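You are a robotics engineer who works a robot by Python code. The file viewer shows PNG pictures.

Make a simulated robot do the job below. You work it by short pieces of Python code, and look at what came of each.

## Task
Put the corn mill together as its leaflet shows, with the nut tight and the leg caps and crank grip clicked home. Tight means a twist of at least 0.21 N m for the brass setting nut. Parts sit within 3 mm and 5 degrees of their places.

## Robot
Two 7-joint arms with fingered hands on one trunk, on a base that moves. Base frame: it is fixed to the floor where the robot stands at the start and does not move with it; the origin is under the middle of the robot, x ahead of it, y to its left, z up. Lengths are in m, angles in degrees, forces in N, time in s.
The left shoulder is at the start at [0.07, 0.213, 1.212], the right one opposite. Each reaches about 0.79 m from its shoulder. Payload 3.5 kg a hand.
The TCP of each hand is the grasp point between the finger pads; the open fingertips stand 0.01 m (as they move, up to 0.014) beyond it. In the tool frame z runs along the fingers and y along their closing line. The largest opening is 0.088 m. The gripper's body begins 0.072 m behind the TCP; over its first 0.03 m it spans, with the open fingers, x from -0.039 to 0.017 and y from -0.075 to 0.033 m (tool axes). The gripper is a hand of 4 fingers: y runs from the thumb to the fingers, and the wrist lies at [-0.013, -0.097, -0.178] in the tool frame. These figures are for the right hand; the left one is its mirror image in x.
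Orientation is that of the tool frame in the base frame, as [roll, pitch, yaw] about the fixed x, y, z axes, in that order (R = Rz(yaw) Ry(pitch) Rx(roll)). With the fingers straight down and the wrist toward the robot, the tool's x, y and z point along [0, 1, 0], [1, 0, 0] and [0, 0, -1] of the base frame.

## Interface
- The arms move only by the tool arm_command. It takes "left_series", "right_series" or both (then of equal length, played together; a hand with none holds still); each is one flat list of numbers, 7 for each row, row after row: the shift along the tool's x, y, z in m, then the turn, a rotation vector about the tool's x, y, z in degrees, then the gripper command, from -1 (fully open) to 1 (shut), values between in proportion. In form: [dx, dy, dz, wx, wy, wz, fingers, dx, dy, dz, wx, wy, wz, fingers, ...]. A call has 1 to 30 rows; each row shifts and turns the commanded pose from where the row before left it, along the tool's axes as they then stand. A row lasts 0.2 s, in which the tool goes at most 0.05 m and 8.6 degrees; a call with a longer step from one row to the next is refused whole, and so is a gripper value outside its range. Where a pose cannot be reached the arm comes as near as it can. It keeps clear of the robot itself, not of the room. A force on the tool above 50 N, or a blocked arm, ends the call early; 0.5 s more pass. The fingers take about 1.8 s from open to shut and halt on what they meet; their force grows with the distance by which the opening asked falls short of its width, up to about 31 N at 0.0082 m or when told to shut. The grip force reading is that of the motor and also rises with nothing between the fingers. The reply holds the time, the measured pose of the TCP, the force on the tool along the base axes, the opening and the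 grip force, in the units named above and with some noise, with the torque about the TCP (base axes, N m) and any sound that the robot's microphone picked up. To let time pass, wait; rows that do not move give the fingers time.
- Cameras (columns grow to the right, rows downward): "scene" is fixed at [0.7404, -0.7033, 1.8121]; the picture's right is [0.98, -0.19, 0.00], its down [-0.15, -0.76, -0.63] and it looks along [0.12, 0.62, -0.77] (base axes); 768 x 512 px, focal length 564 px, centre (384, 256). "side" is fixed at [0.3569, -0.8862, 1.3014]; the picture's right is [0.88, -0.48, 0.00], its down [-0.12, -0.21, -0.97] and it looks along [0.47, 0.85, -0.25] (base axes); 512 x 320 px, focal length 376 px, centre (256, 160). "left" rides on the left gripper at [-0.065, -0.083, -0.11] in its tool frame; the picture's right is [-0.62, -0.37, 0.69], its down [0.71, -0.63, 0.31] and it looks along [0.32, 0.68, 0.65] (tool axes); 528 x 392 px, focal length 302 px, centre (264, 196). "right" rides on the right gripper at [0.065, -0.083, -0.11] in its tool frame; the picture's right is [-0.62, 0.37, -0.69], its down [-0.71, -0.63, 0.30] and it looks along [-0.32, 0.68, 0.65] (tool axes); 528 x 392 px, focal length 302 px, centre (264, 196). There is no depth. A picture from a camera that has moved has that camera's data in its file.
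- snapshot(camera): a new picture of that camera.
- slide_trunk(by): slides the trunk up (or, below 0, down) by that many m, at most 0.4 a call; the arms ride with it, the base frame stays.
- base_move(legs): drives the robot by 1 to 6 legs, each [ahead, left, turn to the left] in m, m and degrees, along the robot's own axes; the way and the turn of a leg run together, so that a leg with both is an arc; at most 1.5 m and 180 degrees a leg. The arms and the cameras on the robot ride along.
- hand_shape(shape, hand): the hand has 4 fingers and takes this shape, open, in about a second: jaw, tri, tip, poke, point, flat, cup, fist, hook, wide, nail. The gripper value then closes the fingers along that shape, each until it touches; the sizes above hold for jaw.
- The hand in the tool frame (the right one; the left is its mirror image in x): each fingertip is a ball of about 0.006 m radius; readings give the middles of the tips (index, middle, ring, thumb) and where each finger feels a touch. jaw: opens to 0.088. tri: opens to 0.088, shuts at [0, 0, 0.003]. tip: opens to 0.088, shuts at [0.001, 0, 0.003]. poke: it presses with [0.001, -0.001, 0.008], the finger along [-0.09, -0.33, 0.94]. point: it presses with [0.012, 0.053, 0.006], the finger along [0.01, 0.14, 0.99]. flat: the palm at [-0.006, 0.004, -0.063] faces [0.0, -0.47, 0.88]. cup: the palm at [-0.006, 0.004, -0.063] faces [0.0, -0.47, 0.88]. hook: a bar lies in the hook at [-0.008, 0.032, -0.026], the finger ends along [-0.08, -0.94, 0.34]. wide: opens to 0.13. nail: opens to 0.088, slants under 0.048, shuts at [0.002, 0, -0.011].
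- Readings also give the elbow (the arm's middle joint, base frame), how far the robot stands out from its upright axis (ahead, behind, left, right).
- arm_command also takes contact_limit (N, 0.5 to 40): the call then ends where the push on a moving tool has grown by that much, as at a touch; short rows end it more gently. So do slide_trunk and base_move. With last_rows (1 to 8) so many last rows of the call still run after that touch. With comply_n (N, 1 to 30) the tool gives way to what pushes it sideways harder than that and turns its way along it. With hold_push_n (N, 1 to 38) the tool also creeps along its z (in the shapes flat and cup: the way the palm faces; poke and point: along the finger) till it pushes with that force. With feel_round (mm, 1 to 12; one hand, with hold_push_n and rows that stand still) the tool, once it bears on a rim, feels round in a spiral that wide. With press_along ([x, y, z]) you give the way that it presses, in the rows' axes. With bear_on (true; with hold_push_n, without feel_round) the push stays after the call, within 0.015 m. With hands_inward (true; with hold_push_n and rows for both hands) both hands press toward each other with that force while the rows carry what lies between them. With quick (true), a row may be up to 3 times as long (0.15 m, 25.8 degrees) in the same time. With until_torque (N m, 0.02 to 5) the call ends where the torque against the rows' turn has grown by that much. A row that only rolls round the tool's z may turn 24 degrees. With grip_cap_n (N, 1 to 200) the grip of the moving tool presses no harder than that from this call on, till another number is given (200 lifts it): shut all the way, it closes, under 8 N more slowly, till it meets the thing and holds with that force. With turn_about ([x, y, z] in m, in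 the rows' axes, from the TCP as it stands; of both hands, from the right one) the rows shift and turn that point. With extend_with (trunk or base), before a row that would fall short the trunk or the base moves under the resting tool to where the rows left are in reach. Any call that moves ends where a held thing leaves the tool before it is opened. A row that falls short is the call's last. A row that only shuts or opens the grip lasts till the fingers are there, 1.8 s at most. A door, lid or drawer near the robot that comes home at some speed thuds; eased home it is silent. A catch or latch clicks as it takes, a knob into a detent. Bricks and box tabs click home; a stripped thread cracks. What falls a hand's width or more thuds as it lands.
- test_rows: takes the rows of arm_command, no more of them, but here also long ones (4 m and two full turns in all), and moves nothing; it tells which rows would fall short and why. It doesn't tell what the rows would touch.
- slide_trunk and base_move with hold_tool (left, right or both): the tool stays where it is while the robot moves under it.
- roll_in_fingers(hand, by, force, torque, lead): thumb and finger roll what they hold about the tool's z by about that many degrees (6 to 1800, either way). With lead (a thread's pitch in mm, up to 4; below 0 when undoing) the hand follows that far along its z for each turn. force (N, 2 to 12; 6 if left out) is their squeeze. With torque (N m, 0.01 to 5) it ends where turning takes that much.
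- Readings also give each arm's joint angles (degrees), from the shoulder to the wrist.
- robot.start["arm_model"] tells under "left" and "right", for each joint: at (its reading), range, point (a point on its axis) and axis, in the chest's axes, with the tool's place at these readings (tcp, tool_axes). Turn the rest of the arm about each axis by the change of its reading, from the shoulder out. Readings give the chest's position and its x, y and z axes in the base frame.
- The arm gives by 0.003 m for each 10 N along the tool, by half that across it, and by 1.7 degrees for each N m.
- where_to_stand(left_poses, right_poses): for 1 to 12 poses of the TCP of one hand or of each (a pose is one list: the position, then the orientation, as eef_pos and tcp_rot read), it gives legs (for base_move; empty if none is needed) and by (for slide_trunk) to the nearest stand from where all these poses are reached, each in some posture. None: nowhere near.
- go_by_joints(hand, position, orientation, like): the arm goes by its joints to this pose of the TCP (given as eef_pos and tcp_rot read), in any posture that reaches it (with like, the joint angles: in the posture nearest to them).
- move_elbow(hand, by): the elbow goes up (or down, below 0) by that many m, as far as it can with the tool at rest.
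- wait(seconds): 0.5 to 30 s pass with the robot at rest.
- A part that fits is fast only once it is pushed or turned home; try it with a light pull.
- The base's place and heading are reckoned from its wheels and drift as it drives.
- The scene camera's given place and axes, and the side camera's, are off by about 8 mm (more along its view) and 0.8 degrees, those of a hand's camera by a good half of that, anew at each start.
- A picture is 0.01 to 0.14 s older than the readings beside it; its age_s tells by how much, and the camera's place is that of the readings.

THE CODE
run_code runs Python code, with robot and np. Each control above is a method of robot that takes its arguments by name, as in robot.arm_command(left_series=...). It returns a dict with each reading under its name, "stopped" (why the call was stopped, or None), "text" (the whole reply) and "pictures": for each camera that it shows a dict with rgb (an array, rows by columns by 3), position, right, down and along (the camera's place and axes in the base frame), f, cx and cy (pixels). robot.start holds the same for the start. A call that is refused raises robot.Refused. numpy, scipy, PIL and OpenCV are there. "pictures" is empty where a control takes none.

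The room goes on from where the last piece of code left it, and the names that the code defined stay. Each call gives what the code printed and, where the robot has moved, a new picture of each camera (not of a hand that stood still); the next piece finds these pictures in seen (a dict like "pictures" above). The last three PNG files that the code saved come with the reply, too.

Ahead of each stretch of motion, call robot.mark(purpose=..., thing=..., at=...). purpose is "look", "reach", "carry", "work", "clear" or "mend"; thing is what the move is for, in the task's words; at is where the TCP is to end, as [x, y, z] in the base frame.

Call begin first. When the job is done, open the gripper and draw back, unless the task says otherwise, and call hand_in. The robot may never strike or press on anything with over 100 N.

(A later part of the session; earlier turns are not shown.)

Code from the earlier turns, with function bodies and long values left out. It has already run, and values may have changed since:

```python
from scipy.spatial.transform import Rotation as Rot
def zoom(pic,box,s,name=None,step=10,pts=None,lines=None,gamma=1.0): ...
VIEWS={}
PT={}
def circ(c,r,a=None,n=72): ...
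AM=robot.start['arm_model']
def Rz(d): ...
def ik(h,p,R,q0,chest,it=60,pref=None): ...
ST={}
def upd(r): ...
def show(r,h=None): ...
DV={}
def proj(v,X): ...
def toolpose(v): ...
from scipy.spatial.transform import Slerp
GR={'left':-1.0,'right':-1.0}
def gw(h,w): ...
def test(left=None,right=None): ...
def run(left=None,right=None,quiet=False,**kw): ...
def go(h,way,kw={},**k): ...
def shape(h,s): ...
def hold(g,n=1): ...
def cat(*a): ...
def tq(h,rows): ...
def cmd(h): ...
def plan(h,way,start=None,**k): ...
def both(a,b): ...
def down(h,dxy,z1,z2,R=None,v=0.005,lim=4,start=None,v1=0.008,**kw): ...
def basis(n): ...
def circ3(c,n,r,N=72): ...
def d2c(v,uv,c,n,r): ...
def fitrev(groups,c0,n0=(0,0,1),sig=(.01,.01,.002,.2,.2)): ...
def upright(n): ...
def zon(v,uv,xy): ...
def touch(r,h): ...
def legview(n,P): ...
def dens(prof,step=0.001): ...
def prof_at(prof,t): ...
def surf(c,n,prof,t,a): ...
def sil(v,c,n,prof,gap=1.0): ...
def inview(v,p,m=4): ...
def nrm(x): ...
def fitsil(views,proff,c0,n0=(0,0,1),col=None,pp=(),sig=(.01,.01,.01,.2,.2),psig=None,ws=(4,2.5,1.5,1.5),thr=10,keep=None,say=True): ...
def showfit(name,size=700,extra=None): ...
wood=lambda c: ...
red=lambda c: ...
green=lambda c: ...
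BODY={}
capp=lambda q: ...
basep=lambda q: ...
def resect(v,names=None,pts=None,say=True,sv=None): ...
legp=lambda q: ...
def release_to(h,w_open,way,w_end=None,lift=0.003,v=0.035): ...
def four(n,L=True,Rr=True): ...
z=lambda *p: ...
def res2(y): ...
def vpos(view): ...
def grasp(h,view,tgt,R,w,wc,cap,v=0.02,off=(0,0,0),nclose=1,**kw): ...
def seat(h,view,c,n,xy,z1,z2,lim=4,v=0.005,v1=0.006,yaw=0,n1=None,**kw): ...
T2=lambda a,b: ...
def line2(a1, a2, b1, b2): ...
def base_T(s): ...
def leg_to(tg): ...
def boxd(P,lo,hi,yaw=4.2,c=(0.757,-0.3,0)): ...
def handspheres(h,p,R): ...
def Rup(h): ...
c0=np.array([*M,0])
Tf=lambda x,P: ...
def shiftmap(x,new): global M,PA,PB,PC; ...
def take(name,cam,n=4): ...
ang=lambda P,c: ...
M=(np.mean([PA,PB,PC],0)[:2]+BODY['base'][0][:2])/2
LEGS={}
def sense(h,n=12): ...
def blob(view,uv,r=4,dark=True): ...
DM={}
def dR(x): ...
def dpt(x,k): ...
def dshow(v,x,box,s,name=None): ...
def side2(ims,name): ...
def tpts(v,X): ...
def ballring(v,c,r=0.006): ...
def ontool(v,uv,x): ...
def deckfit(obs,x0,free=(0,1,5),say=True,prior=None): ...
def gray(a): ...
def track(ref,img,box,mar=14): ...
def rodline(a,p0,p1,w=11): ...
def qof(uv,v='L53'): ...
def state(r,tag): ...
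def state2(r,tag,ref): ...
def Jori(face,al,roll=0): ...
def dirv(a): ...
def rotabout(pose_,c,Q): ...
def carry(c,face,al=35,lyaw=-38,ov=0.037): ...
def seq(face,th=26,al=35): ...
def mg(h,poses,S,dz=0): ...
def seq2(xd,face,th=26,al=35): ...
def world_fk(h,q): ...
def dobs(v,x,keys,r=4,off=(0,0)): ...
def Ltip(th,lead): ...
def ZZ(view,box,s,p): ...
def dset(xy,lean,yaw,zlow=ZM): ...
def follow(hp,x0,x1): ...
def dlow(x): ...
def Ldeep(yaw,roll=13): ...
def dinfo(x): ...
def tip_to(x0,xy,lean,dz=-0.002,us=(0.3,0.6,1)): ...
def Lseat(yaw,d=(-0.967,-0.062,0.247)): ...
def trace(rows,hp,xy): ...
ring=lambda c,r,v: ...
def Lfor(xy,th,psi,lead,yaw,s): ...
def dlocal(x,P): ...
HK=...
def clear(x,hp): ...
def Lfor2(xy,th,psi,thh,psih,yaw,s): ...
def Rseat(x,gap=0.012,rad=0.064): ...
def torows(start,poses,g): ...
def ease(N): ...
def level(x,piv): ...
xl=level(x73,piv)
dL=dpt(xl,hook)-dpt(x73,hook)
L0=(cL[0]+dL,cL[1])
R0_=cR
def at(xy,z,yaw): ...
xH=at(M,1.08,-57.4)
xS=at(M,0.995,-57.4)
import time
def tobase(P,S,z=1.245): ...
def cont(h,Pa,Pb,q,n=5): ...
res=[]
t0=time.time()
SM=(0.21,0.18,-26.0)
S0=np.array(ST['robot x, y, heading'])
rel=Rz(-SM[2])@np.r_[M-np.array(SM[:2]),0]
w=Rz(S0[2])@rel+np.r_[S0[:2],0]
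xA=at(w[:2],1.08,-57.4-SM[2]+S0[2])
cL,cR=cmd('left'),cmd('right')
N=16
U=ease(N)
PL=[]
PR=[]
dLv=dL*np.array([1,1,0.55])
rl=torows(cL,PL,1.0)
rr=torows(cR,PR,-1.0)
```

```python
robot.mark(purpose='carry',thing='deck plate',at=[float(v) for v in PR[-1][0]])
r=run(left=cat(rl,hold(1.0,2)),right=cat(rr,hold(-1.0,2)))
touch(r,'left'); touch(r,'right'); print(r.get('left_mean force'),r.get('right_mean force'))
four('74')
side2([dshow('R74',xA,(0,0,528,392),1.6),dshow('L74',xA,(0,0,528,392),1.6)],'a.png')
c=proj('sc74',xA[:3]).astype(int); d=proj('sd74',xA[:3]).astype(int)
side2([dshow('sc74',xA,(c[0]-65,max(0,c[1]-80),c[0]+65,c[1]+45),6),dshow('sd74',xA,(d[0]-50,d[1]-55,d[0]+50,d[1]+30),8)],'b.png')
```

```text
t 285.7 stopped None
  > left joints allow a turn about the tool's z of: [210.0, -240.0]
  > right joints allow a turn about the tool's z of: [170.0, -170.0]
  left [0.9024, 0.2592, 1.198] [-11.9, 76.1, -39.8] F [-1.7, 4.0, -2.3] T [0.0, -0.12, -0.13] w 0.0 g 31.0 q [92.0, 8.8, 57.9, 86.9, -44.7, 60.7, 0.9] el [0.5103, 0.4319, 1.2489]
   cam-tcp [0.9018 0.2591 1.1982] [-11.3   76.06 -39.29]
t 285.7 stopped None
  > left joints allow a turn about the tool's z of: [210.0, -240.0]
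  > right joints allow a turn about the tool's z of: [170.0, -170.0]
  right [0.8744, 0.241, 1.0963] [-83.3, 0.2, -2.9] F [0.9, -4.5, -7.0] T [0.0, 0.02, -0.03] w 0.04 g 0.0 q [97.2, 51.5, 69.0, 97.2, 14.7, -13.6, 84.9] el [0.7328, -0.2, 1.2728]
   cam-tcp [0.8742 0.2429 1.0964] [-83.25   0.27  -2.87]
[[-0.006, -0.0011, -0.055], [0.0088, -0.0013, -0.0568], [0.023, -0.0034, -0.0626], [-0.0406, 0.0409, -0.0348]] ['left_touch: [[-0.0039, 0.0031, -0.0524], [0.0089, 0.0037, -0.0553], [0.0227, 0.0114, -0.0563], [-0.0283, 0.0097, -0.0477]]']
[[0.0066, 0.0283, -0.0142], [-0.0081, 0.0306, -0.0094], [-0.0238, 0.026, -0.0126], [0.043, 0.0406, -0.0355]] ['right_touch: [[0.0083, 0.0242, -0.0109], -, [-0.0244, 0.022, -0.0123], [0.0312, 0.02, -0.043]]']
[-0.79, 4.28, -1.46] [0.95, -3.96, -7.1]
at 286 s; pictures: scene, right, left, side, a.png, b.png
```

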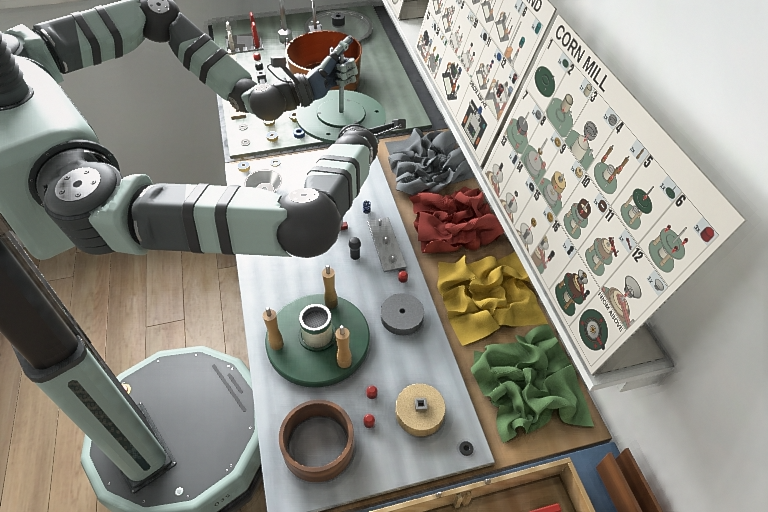

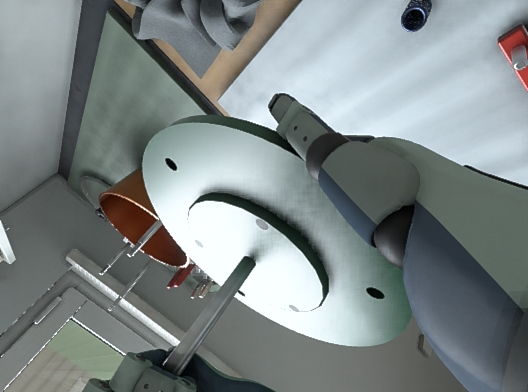

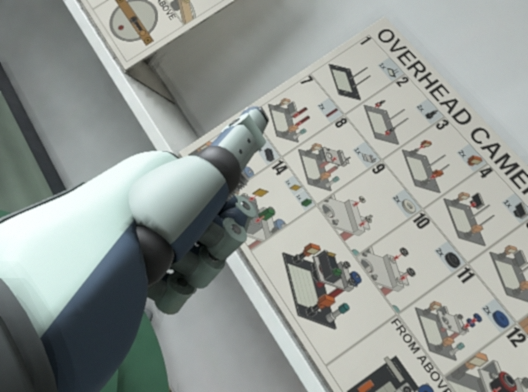

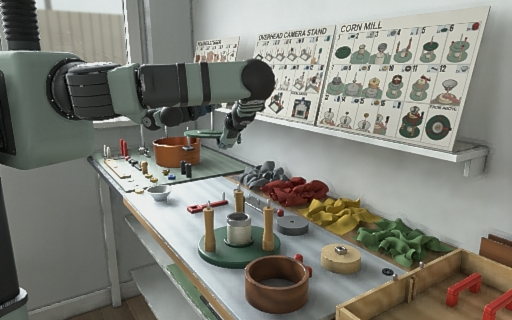

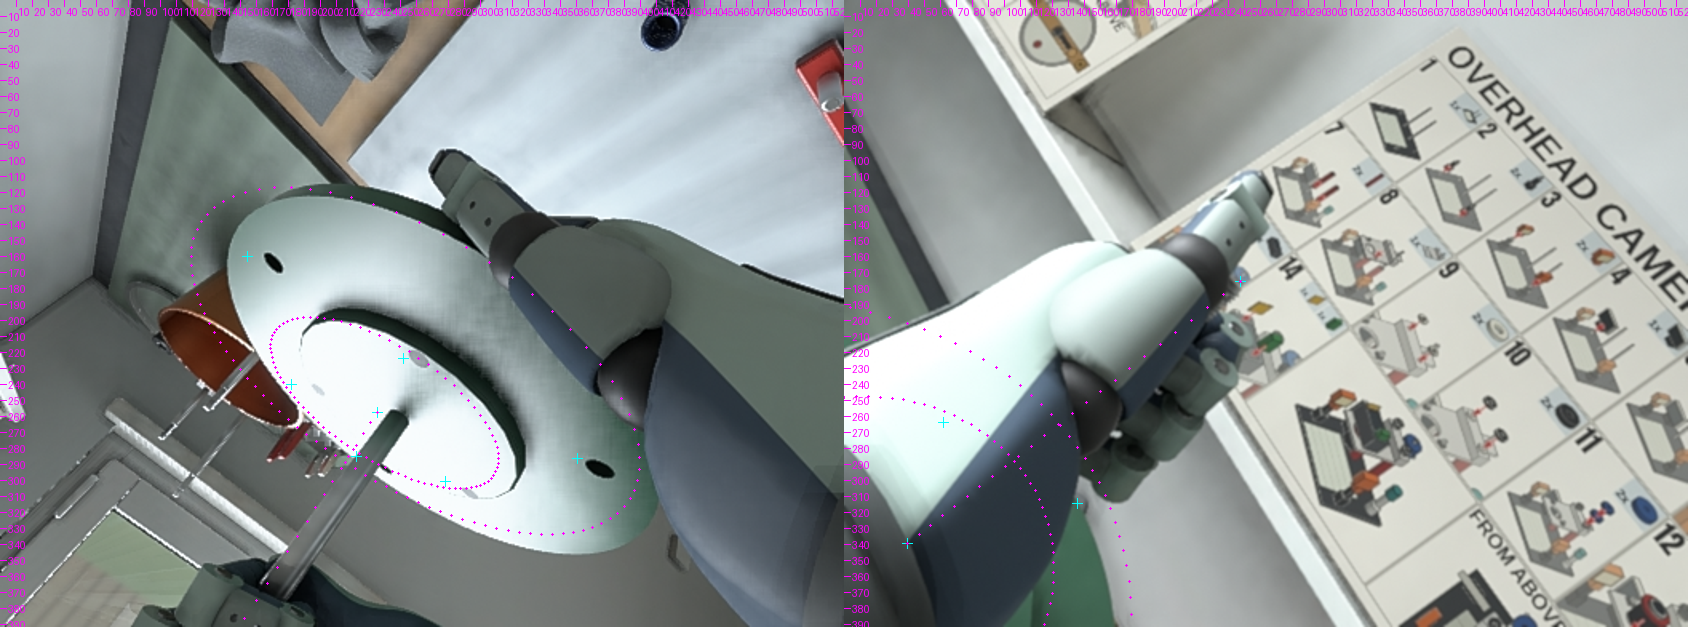

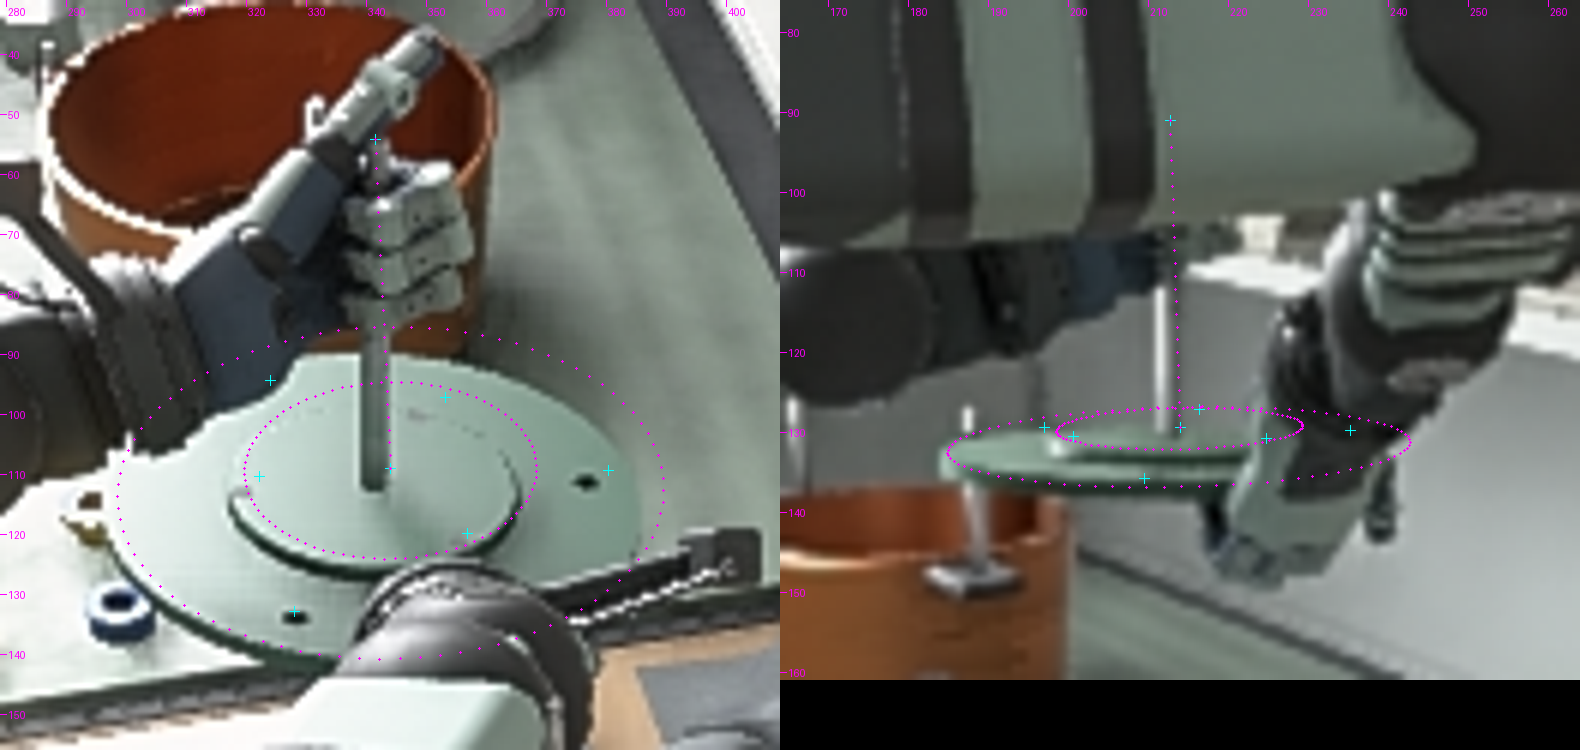

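```python
obs=[('R74','h2',blob('R74',(171,164),8)),('R74','h3',blob('R74',(375,293),10)),('R74','s1',(262,223.5)),('R74','s2',blob('R74',(199,243.5),5)),('R74','s3',(294,308)),
('sc74','h2',blob('sc74',(376.5,111.3),3)),('sc74','h3',blob('sc74',(328,134),3))]
print(obs)
x74=deckfit(obs,xA,free=range(6)); dinfo(x74)
x74r=deckfit(obs[:5],x74,free=range(6)); dinfo(x74r)
hpR=toolpose('R74'); print(clear(x74r,hpR))
for k,(c,rr_) in HK.items():
    q=dlocal(x74r,hpR[0]+hpR[1]@c); print(k,q,'r %.4f ang %.1f'%(np.hypot(*q[:2]),np.degrees(np.arctan2(q[1],q[0]))))
side2([dshow('R74',x74,(120,90,420,392),2.4),dshow('sc74',x74,(285,35,395,145),6.5)],'a.png')
dshow('sd74',x74,(170,85,260,155),9,'b.png')
```

```text
[('R74', 'h2', array([171.3525, 164.5135])), ('R74', 'h3', array([374.8316, 293.1339])), ('R74', 's1', (262, 223.5)), ('R74', 's2', array([199.0533, 243.6142])), ('R74', 's3', (294, 308)), ('sc74', 'h2', array([376.7542, 111.4115])), ('sc74', 'h3', array([328.2427, 134.0302]))]
deck [0.8532 0.2842 1.0778] lean [3.46 2.96] yaw 1.56 [('R74', 'h2', [-0.6, -0.4]), ('R74', 'h3', [0.2, -0.6]), ('R74', 's1', [-1.5, 1.4]), ('R74', 's2', [0.3, 0.5]), ('R74', 's3', [-0.3, 0.2]), ('sc74', 'h2', [-0.0, 0.4]), ('sc74', 'h3', [-0.1, 0.2])]
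tilt 4.6 toward 41 lowest z 1.0621 top in tool [-0.0271  0.0081 -0.0462] dir [-0.9645  0.0246  0.263 ]
deck [0.853  0.2844 1.0775] lean [3.66 2.69] yaw 1.26 [('R74', 'h2', [0.3, -0.8]), ('R74', 'h3', [0.4, -0.7]), ('R74', 's1', [-0.6, 1.1]), ('R74', 's2', [0.3, 0.3]), ('R74', 's3', [-0.5, 0.1])]
tilt 4.5 toward 36 lowest z 1.0618 top in tool [-0.0267  0.0078 -0.0459] dir [-0.9631  0.022   0.2682]
{'it': -2, 'mt': 3, 'rt': -1, 'th': 12, 'thip': -1, 'thk': 3, 'ipip': 25, 'mpip': 29, 'rpip': 27, 'imcp': 2, 'rmcp': 2, 'palm': 8, 'palmr': 6}
it [ 0.0272 -0.0514 -0.0121] r 0.0582 ang -62.1
mt [ 0.012  -0.0431 -0.0168] r 0.0447 ang -74.4
rt [-0.0037 -0.0483 -0.0127] r 0.0485 ang -94.3
th [ 0.0605 -0.0744 -0.0268] r 0.0959 ang -50.9
thip [ 0.0521 -0.0841 -0.0148] r 0.0989 ang -58.2
thk [ 0.0381 -0.1018  0.0052] r 0.1087 ang -69.5
ipip [ 0.0272 -0.0739 -0.0412] r 0.0788 ang -69.8
mpip [ 0.0117 -0.0693 -0.0446] r 0.0703 ang -80.4
rpip [-0.0036 -0.0717 -0.043 ] r 0.0718 ang -92.9
imcp [ 0.0239 -0.1003 -0.0163] r 0.1031 ang -76.6
rmcp [-0.007  -0.098  -0.0181] r 0.0983 ang -94.1
palm [ 0.0094 -0.1037  0.0034] r 0.1042 ang -84.8
palmr [-0.0105 -0.1023  0.0023] r 0.1028 ang -95.8
at 286 s; pictures: a.png, b.png
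```

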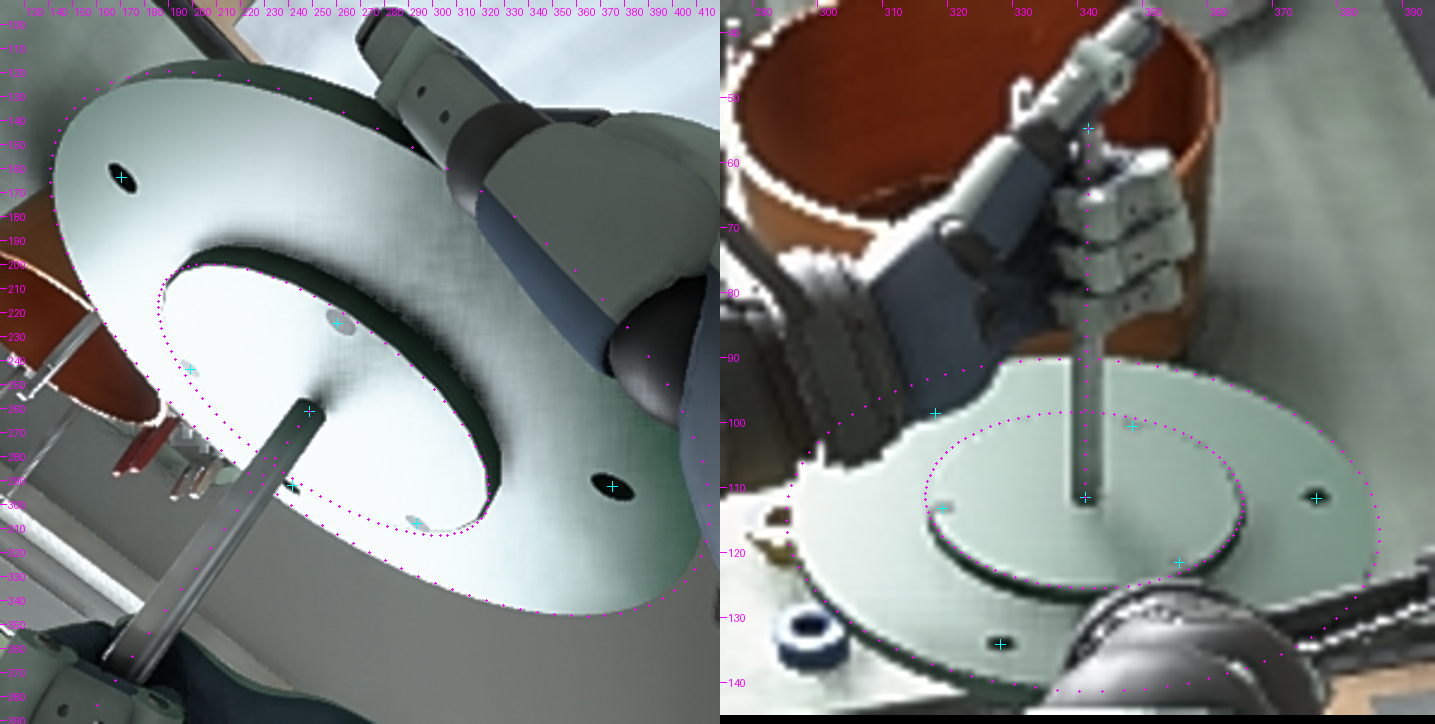

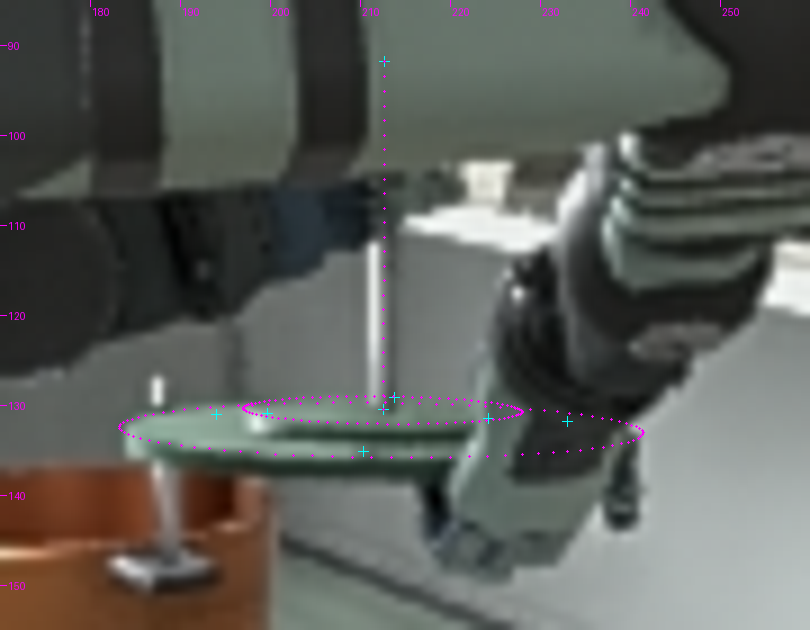

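```python
S0=np.array(ST['robot x, y, heading']); print(S0)
hd1=S0[2]+(-57.4-np.degrees(x74[5]))
rel=Rz(-S0[2])@np.r_[x74[:2]-S0[:2],0]
SM=np.r_[M-(Rz(hd1)@rel)[:2],hd1]; print(SM); lg=leg_to(SM); print(lg)
def carried(P,Sa,Sb):
    Q=Rz(Sb[2]-Sa[2]); return np.r_[Sb[:2],0]+Q@(np.array(P)-np.r_[Sa[:2],0])
robot.mark(purpose='carry',thing='deck plate',at=[float(v) for v in carried(ST['right_eef_pos'],S0,SM)])
r=upd(robot.base_move(legs=[lg],contact_limit=8)); show(r); touch(r,'left'); touch(r,'right'); print(r['robot x, y, heading'])
S1=np.array(r['robot x, y, heading'])
x75g=np.r_[carried(x74[:3],S0,S1),(Rz(S1[2]-S0[2])@np.r_[x74[3:5],0])[:2],x74[5]+np.radians(S1[2]-S0[2])]
four('75')
side2([dshow('R75',x75g,(0,0,528,392),1.6),dshow('L75',x75g,(0,0,528,392),1.6)],'a.png')
c=proj('sc75',x75g[:3]).astype(int); d=proj('sd75',x75g[:3]).astype(int)
side2([dshow('sc75',x75g,(c[0]-80,max(0,c[1]-90),c[0]+80,c[1]+110),4.5),dshow('sd75',x75g,(d[0]-60,d[1]-65,d[0]+60,d[1]+95),5.6)],'b.png')
```

```text
[ 0.295   0.0566 27.2   ]
[  0.2524   0.2271 -31.7602]
[-0.05157106209401177, 0.1764004838526756, -58.960213173689205]
t 294.1 stopped None
  left [0.7478, -0.1811, 1.1979] [-12.2, 75.6, -97.6] F [3.2, 3.7, -0.5] T [0.0, -0.09, -0.11] w 0.0 g 31.0 q [91.9, 8.7, 57.9, 86.8, -44.9, 60.8, 1.0] el [0.6832, 0.2404, 1.2477]
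  right [0.7218, -0.1684, 1.0974] [-83.4, 0.3, -60.6] F [-2.1, -3.2, -7.2] T [0.05, -0.01, -0.07] w 0.04 g 0.1 q [97.2, 51.5, 69.0, 97.2, 14.7, -13.6, 84.9] el [0.2713, -0.2858, 1.2709]
[[-0.006, -0.0011, -0.055], [0.0088, -0.0013, -0.0568], [0.023, -0.0034, -0.0626], [-0.0406, 0.0409, -0.0348]] ['left_touch: [[-0.004, 0.0025, -0.0527], [0.0092, 0.0031, -0.0563], [0.0227, 0.0117, -0.0569], [-0.0283, 0.0102, -0.048]]']
[[0.0066, 0.0283, -0.0142], [-0.0081, 0.0306, -0.0094], [-0.0238, 0.026, -0.0126], [0.0407, 0.0405, -0.0351]] ['right_touch: [[0.0101, 0.0239, -0.0105], -, [-0.0242, 0.0217, -0.0119], [0.031, 0.0198, -0.0431]]']
[0.2482, 0.224, -30.0]
at 294 s; pictures: scene, right, left, side, a.png, b.png
```

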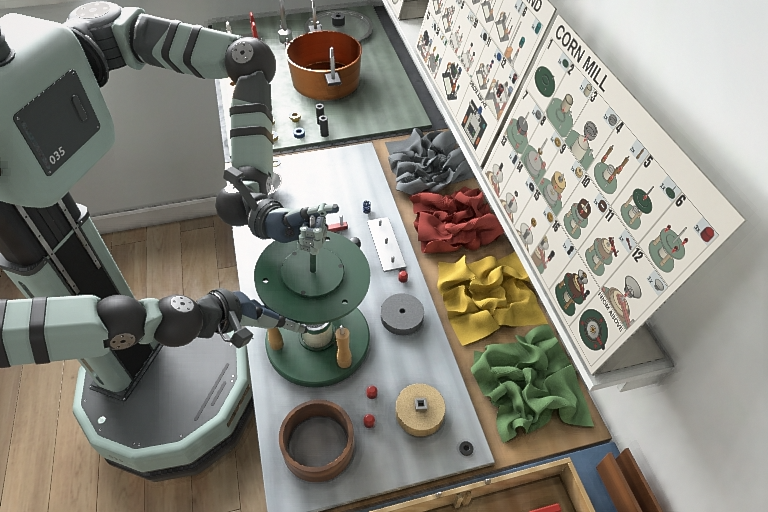

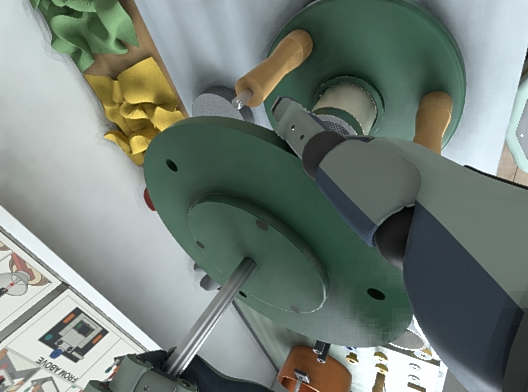

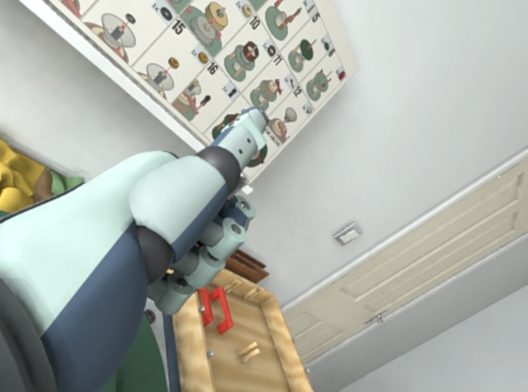

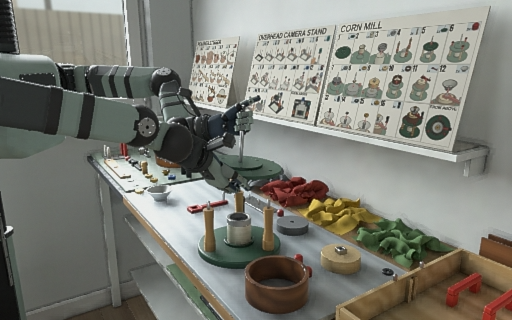

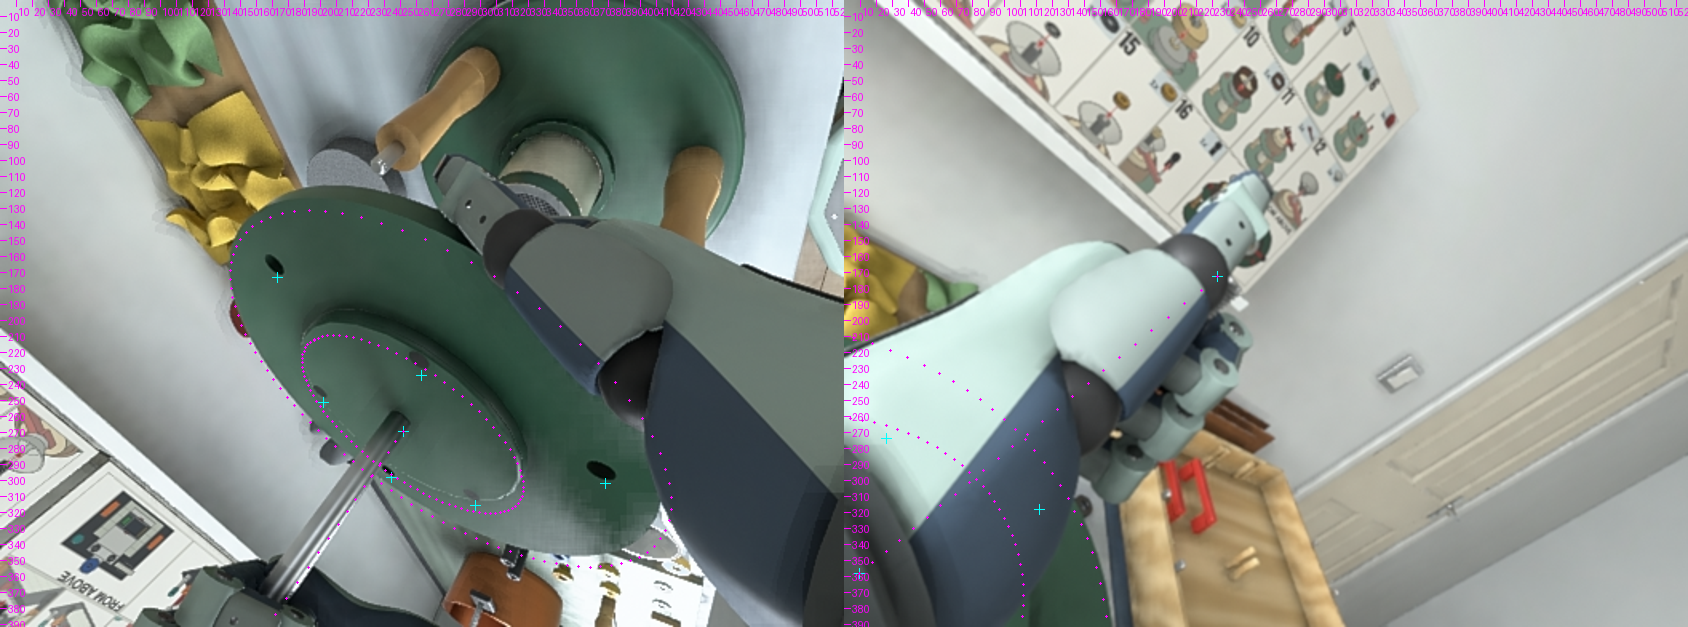

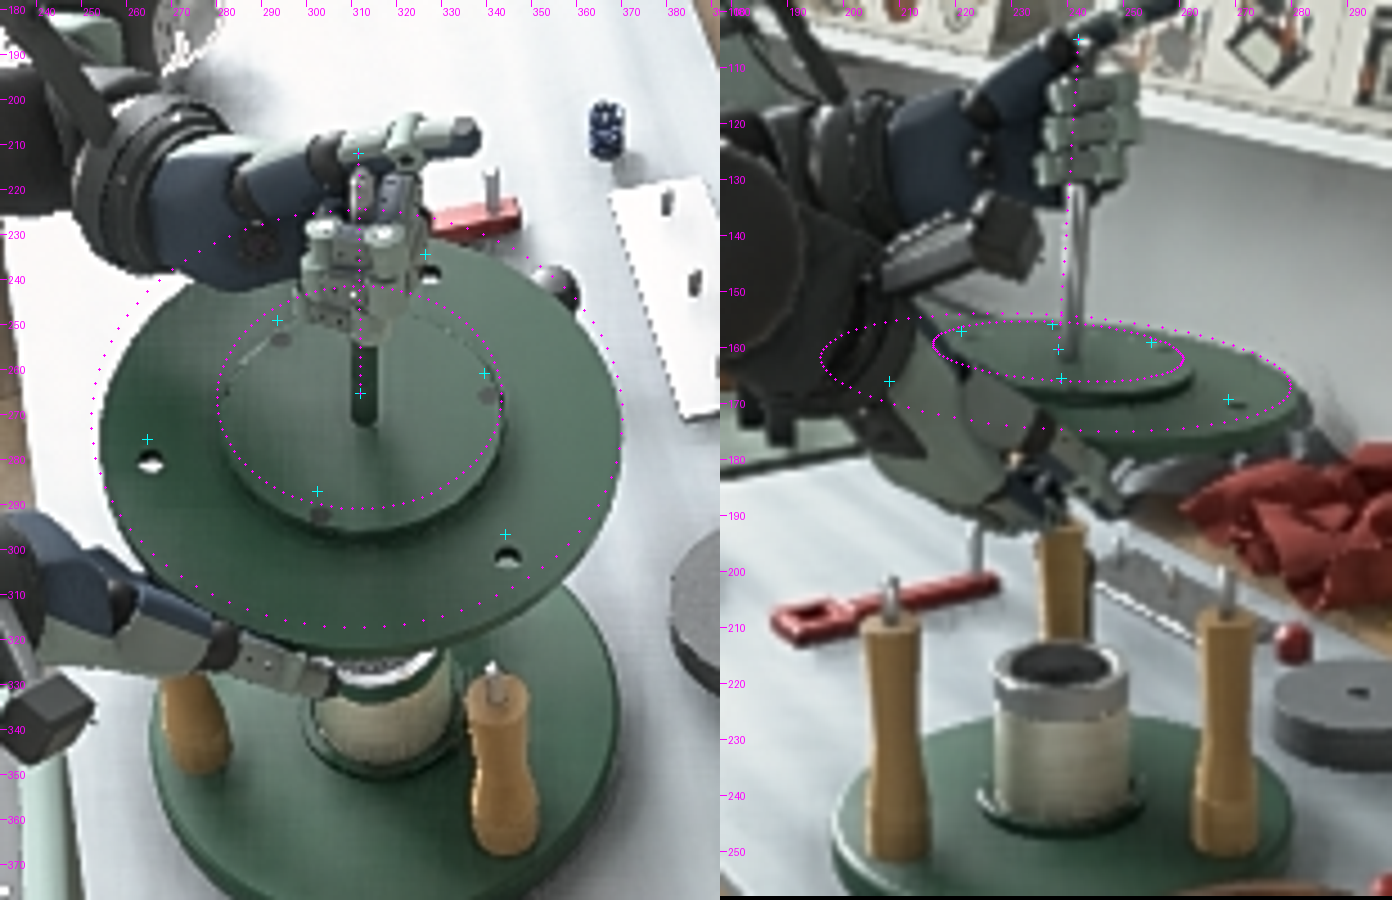

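```python
print(LEGS, c0)
side2([zoom(VIEWS['R75'],(220,15,330,125),7,pts=[proj('R75',p) for p in (LEGS.values() if isinstance(LEGS,dict) else LEGS)]),zoom(VIEWS['sc75'],(250,225,360,345),7)],'a.png')
zoom(VIEWS['sd75'],(195,150,285,215),14,'b.png',pts=[proj('sd75',p) for p in (LEGS.values() if isinstance(LEGS,dict) else LEGS)])
```

```text
{'A': array([ 0.7718, -0.0645,  1.0046]), 'B': array([ 0.6572, -0.1387,  1.0037]), 'C': array([ 0.7766, -0.2   ,  1.005 ])} [ 0.7366 -0.1311  0.    ]
at 294 s; pictures: a.png, b.png
```

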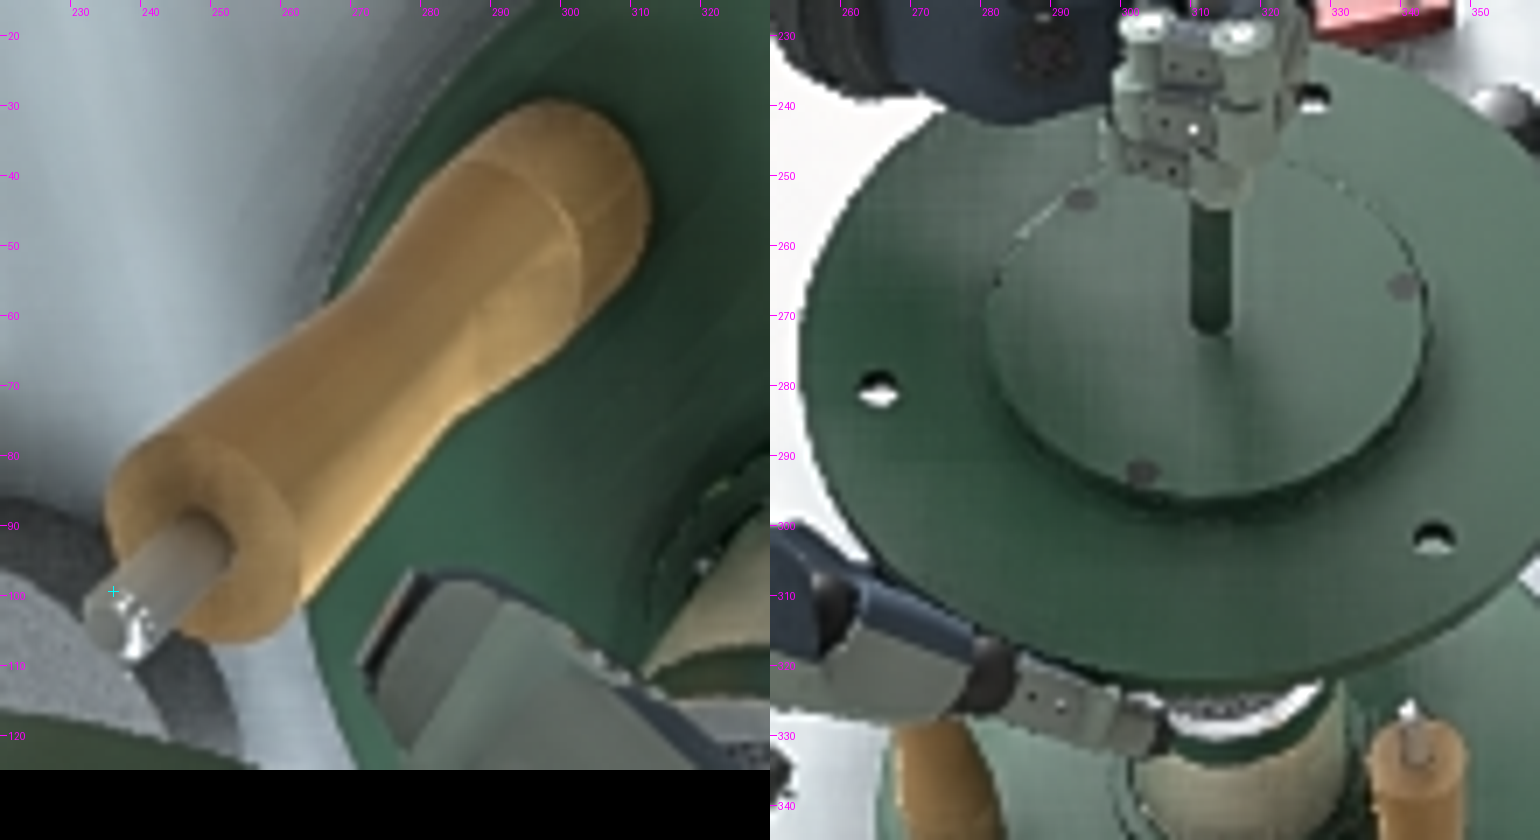

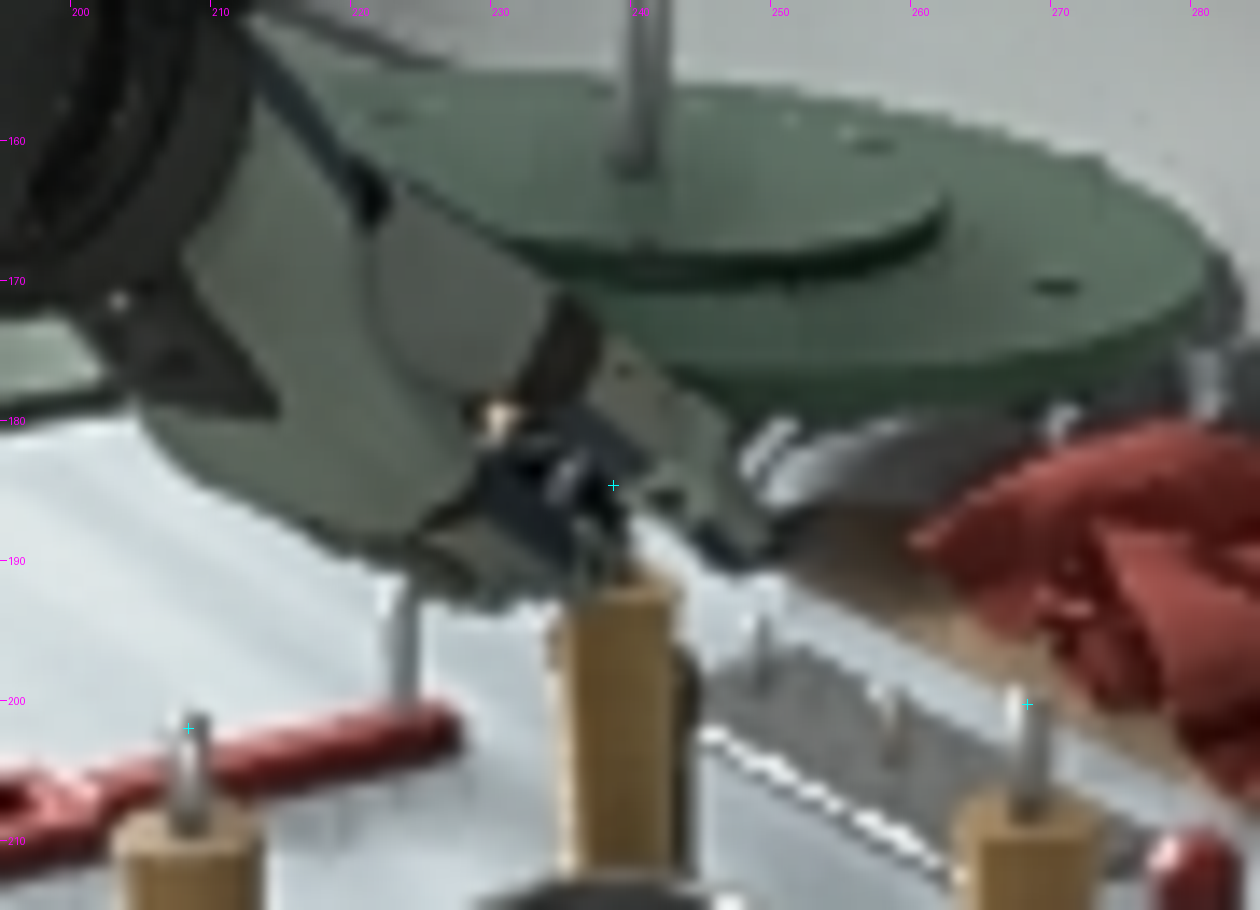

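```python
fx=[('sc75','h3',(265.6,280.4)),('sc75','h2',(344.7,301.7)),('sc75','h1',(327.1,238.9)),('sc75','s3',blob('sc75',(294.4,253.4),3)),('sc75','s2',(340.4,265.9)),('sc75','s1',(303.0,292.4)),
('sd75','h2',blob('sd75',(270.4,170.5),3)),('sd75','s2',(257.3,160.4)),('sd75','s3',(222.9,158.4))]
xf=deckfit(fx,x75g,free=range(6))
ro=[('R75','h2',blob('R75',(171.5,165.5),8)),('R75','h3',blob('R75',(375.5,294),10)),('R75','s1',blob('R75',(262,225),7)),('R75','s2',blob('R75',(199.5,244.5),5)),('R75','s3',blob('R75',(294,309),6))]
print(ro)
DV.pop('R75',None); xr=deckfit(ro,x75g,free=range(6))
SV=np.r_[.01,.01,.001,np.radians([.12,.12,1.0])]
resect('R75',['base'],pts=[(LEGS['C']+[0,0,.001],(236.0,104.7)),(np.r_[LEGS['C'][:2],0.987],(249.0,92.0))],sv=SV)
print(proj('R75',[LEGS['C']+[0,0,.001],np.r_[LEGS['C'][:2],0.987]]))
xr2=deckfit(ro,x75g,free=range(6))
resect('R75',['base'],pts=[(LEGS['C']+[0,0,.001],(236.0,104.7)),(np.r_[LEGS['C'][:2],0.987],(249.0,92.0))]+[(dpt(xf,k),uv) for v,k,uv in ro[:2]],sv=SV)
x75=deckfit(ro+fx,xf,free=range(6))
for k,l in(('h1','A'),('h3','B'),('h2','C')): print(k,dpt(x75,k)-LEGS[l],dpt(xf,k)-LEGS[l],dpt(xr2,k)-LEGS[l])
c,n,pf,col=BODY['base']
zoom(VIEWS['R75'],(130,0,480,350),3,'a.png',pts=[proj('R75',dpt(x75,k)) for k in DM]+[proj('R75',LEGS['C']),proj('R75',PT['bed'])],lines=[sil('R75',c,n,pf,3)[2],proj('R75',circ(PT['bed'],.0425)),proj('R75',circ(np.r_[LEGS['C'][:2],.987],.0115,n=24))])
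```

```text
deck [ 0.7417 -0.131   1.0767] lean [ 4.12 -1.28] yaw -56.03 [('sc75', 'h3', [-0.5, -0.0]), ('sc75', 'h2', [0.2, 0.1]), ('sc75', 'h1', [0.4, -0.0]), ('sc75', 's3', [-0.2, 0.1]), ('sc75', 's2', [0.1, -0.2]), ('sc75', 's1', [0.0, -0.1]), ('sd75', 'h2', [0.4, 0.2]), ('sd75', 's2', [-0.3, -0.1]), ('sd75', 's3', [-0.1, 0.1])]
[('R75', 'h2', array([172.0433, 165.7653])), ('R75', 'h3', array([376.1246, 294.1891])), ('R75', 's1', array([261.1436, 223.9489])), ('R75', 's2', array([199.918 , 244.4221])), ('R75', 's3', array([295.3862, 309.4109]))]
deck [ 0.7434 -0.1263  1.0755] lean [ 4.76 -1.8 ] yaw -55.47 [('R75', 'h2', [-0.1, -1.1]), ('R75', 'h3', [0.1, -0.7]), ('R75', 's1', [-0.2, 1.1]), ('R75', 's2', [0.7, 0.5]), ('R75', 's3', [-0.5, 0.2])]
R75 dv [-1.5 -3.7  0.7] [-0.01 -0.07 -0.01] {'base': (58, 0.13)}
[[236.1028 104.5588]
 [248.9666  92.2224]]
deck [ 0.742  -0.13    1.0763] lean [ 4.69 -1.79] yaw -55.48 [('R75', 'h2', [-0.1, -1.1]), ('R75', 'h3', [0.1, -0.7]), ('R75', 's1', [-0.2, 1.1]), ('R75', 's2', [0.7, 0.5]), ('R75', 's3', [-0.5, 0.2])]
R75 dv [-0.9 -5.9  0.2] [ 0.28 -0.16  0.43] {'base': (65, 0.16)}
deck [ 0.7417 -0.131   1.0766] lean [ 4.19 -1.45] yaw -55.92 [('R75', 'h2', [-0.6, -0.8]), ('R75', 'h3', [0.3, -0.3]), ('R75', 's1', [0.6, 2.3]), ('R75', 's2', [0.1, 0.2]), ('R75', 's3', [-0.8, -0.7]), ('sc75', 'h3', [-0.5, 0.0]), ('sc75', 'h2', [0.3, 0.2]), ('sc75', 'h1', [0.3, -0.1]), ('sc75', 's3', [-0.2, 0.1]), ('sc75', 's2', [0.1, -0.2]), ('sc75', 's1', [0.1, -0.1]), ('sd75', 'h2', [0.4, 0.3]), ('sd75', 's2', [-0.3, -0.0]), ('sd75', 's3', [-0.2, 0.1])]
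h1 [0.0042 0.004  0.0713] [0.0043 0.0039 0.0712] [0.0039 0.0052 0.0711]
h3 [0.0067 0.0021 0.0785] [0.0067 0.0022 0.0785] [0.0071 0.0025 0.0788]
h2 [0.0088 0.0042 0.0668] [0.0087 0.0041 0.0672] [0.0095 0.0056 0.0657]
at 294 s; pictures: a.png
```

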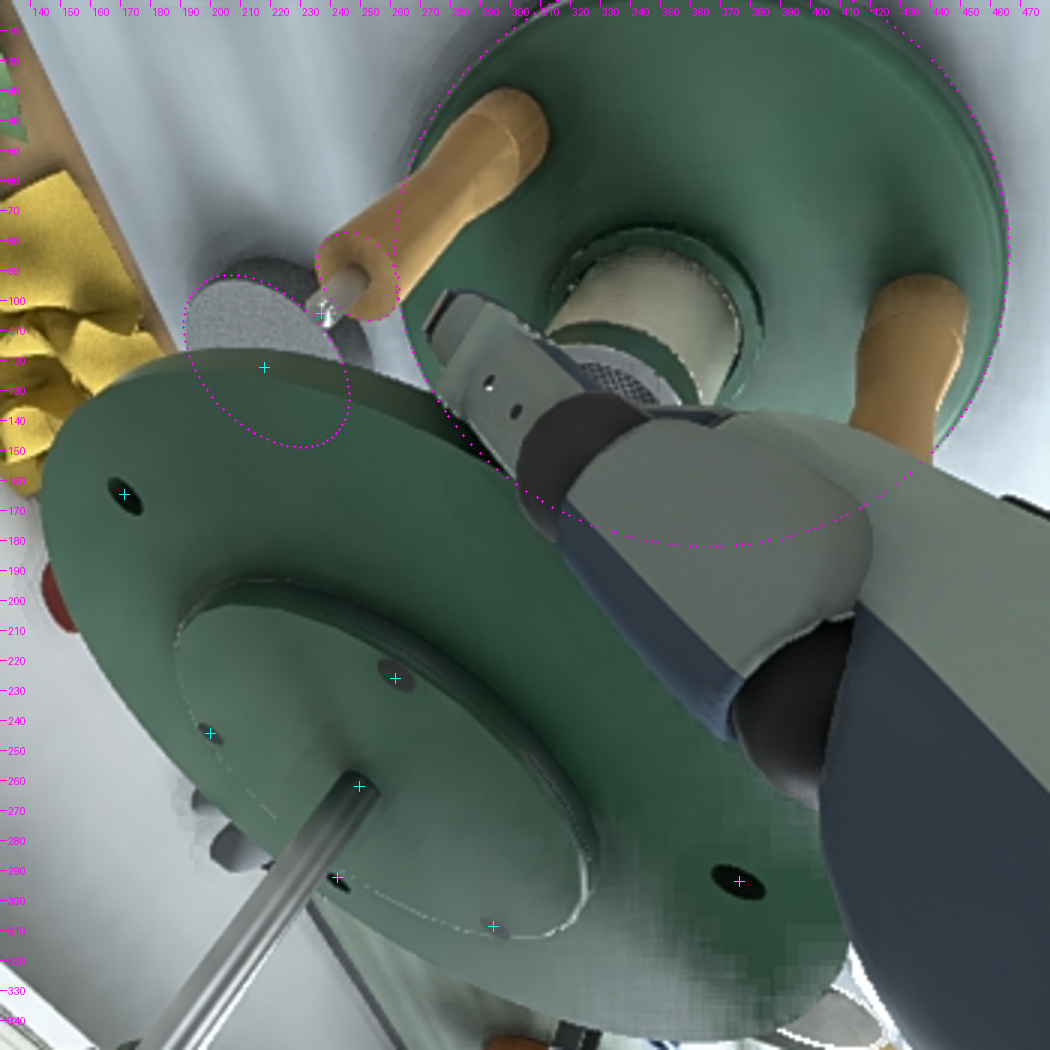

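```python
PINC=np.mean([LEGS[k] for k in 'ABC'],0)[:2]
OFF=np.array([0.0012,0.0045,-0.0005])  # odometry minus map
def rig(x0,x1,N,dl=np.zeros(3),dr=np.zeros(3),lead=1.0,starts=None):
    cL,cR=starts or (cmd('left'),cmd('right')); PL=[];PR=[]; o=np.r_[OFF,0,0,0]
    for u in (ease(N) if N>3 else np.linspace(0,1,N+1)[1:]):
        k=min(1,u/lead); k=k if lead==1 else 1-(1-k)**1.5
        x=x0+k*(x1-x0); x[2]=x0[2]+u*(x1[2]-x0[2])
        a=follow(cL,x0+o,x+o); b=follow(cR,x0+o,x+o); PL.append((a[0]+k*dl,a[1])); PR.append((b[0]+k*dr,b[1]))
    return torows(cL,PL,GR['left']),torows(cR,PR,GR['right']),PL,PR
x1=at(PINC,1.028,-57.4); x1[3:5]=-0.1*x75[3:5]
rl,rr,PL,PR=rig(x75,x1,10,lead=0.75)
t=test(left=rl,right=rr)
robot.mark(purpose='carry',thing='deck plate',at=[float(v) for v in PR[-1][0]])
r=run(left=cat(rl,hold(1.0,2)),right=cat(rr,hold(-1.0,2)),contact_limit=5)
touch(r,'left'); touch(r,'right'); print(r.get('left_mean force'),r.get('right_mean force'))
four('76',L=False)
def look(n,x):
    c=proj('sc'+n,x[:3]).astype(int); d=proj('sd'+n,x[:3]).astype(int)
    dshow('R'+n,x,(120,60,440,380),3,'a.png')
    side2([dshow('sc'+n,x,(c[0]-62,c[1]-50,c[0]+62,c[1]+60),7),dshow('sd'+n,x,(d[0]-48,d[1]-40,d[0]+48,d[1]+45),9)],'b.png')
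look('76',x1)
```

```text
TEST every row is in reach
left fingertips at the last pose, as now bent (base frame): [[0.728, -0.127, 1.143], [0.728, -0.129, 1.128], [0.726, -0.128, 1.113], [0.769, -0.135, 1.183]]
right fingertips at the last pose, as now bent (base frame): [[0.708, -0.181, 1.017], [0.706, -0.166, 1.014], [0.694, -0.154, 1.017], [0.708, -0.221, 1.003]]
t 297.0 stopped None
  > left joints allow a turn about the tool's z of: [210.0, -260.0]
  > right joints allow a turn about the tool's z of: [130.0, -140.0]
  left [0.7324, -0.1803, 1.1533] [3.1, 73.6, -84.3] F [2.1, 3.4, -1.4] T [-0.01, -0.09, -0.09] w 0.0 g 30.9 q [87.9, 1.2, 44.4, 78.5, -62.9, 60.9, -3.2] el [0.6666, 0.2096, 1.2242]
   cam-tcp [ 0.7318 -0.1803  1.1522] [  3.09  73.61 -84.51]
t 297.0 stopped None
  > left joints allow a turn about the tool's z of: [210.0, -260.0]
  > right joints allow a turn about the tool's z of: [130.0, -140.0]
  right [0.712, -0.1703, 1.0441] [-80.4, -3.5, -61.8] F [-2.9, -2.6, -7.3] T [-0.04, 0.02, 0.04] w 0.04 g 0.0 q [88.8, 52.3, 66.4, 97.0, 4.0, -9.1, 76.9] el [0.2683, -0.2843, 1.2376]
   cam-tcp [ 0.7099 -0.1704  1.044 ] [-80.45  -3.43 -61.82]
[[-0.006, -0.0011, -0.055], [0.0088, -0.0013, -0.0568], [0.023, -0.0034, -0.0626], [-0.0418, 0.0413, -0.035]] ['left_touch: [[-0.008, 0.0118, -0.0504], [0.0095, 0.0032, -0.057], [0.0232, 0.0108, -0.0568], [-0.0246, 0.0087, -0.0505]]']
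[[0.0066, 0.0283, -0.0142], [-0.0081, 0.0306, -0.0094], [-0.0238, 0.026, -0.0126], [0.0407, 0.0405, -0.0351]] ['right_touch: [[0.0088, 0.0244, -0.0099], -, [-0.0232, 0.0217, -0.0118], [0.0321, 0.019, -0.0425]]']
[2.38, 2.85, -1.36] [-2.08, -2.68, -6.68]
at 297 s; pictures: scene, right, left, side, a.png, b.png
```

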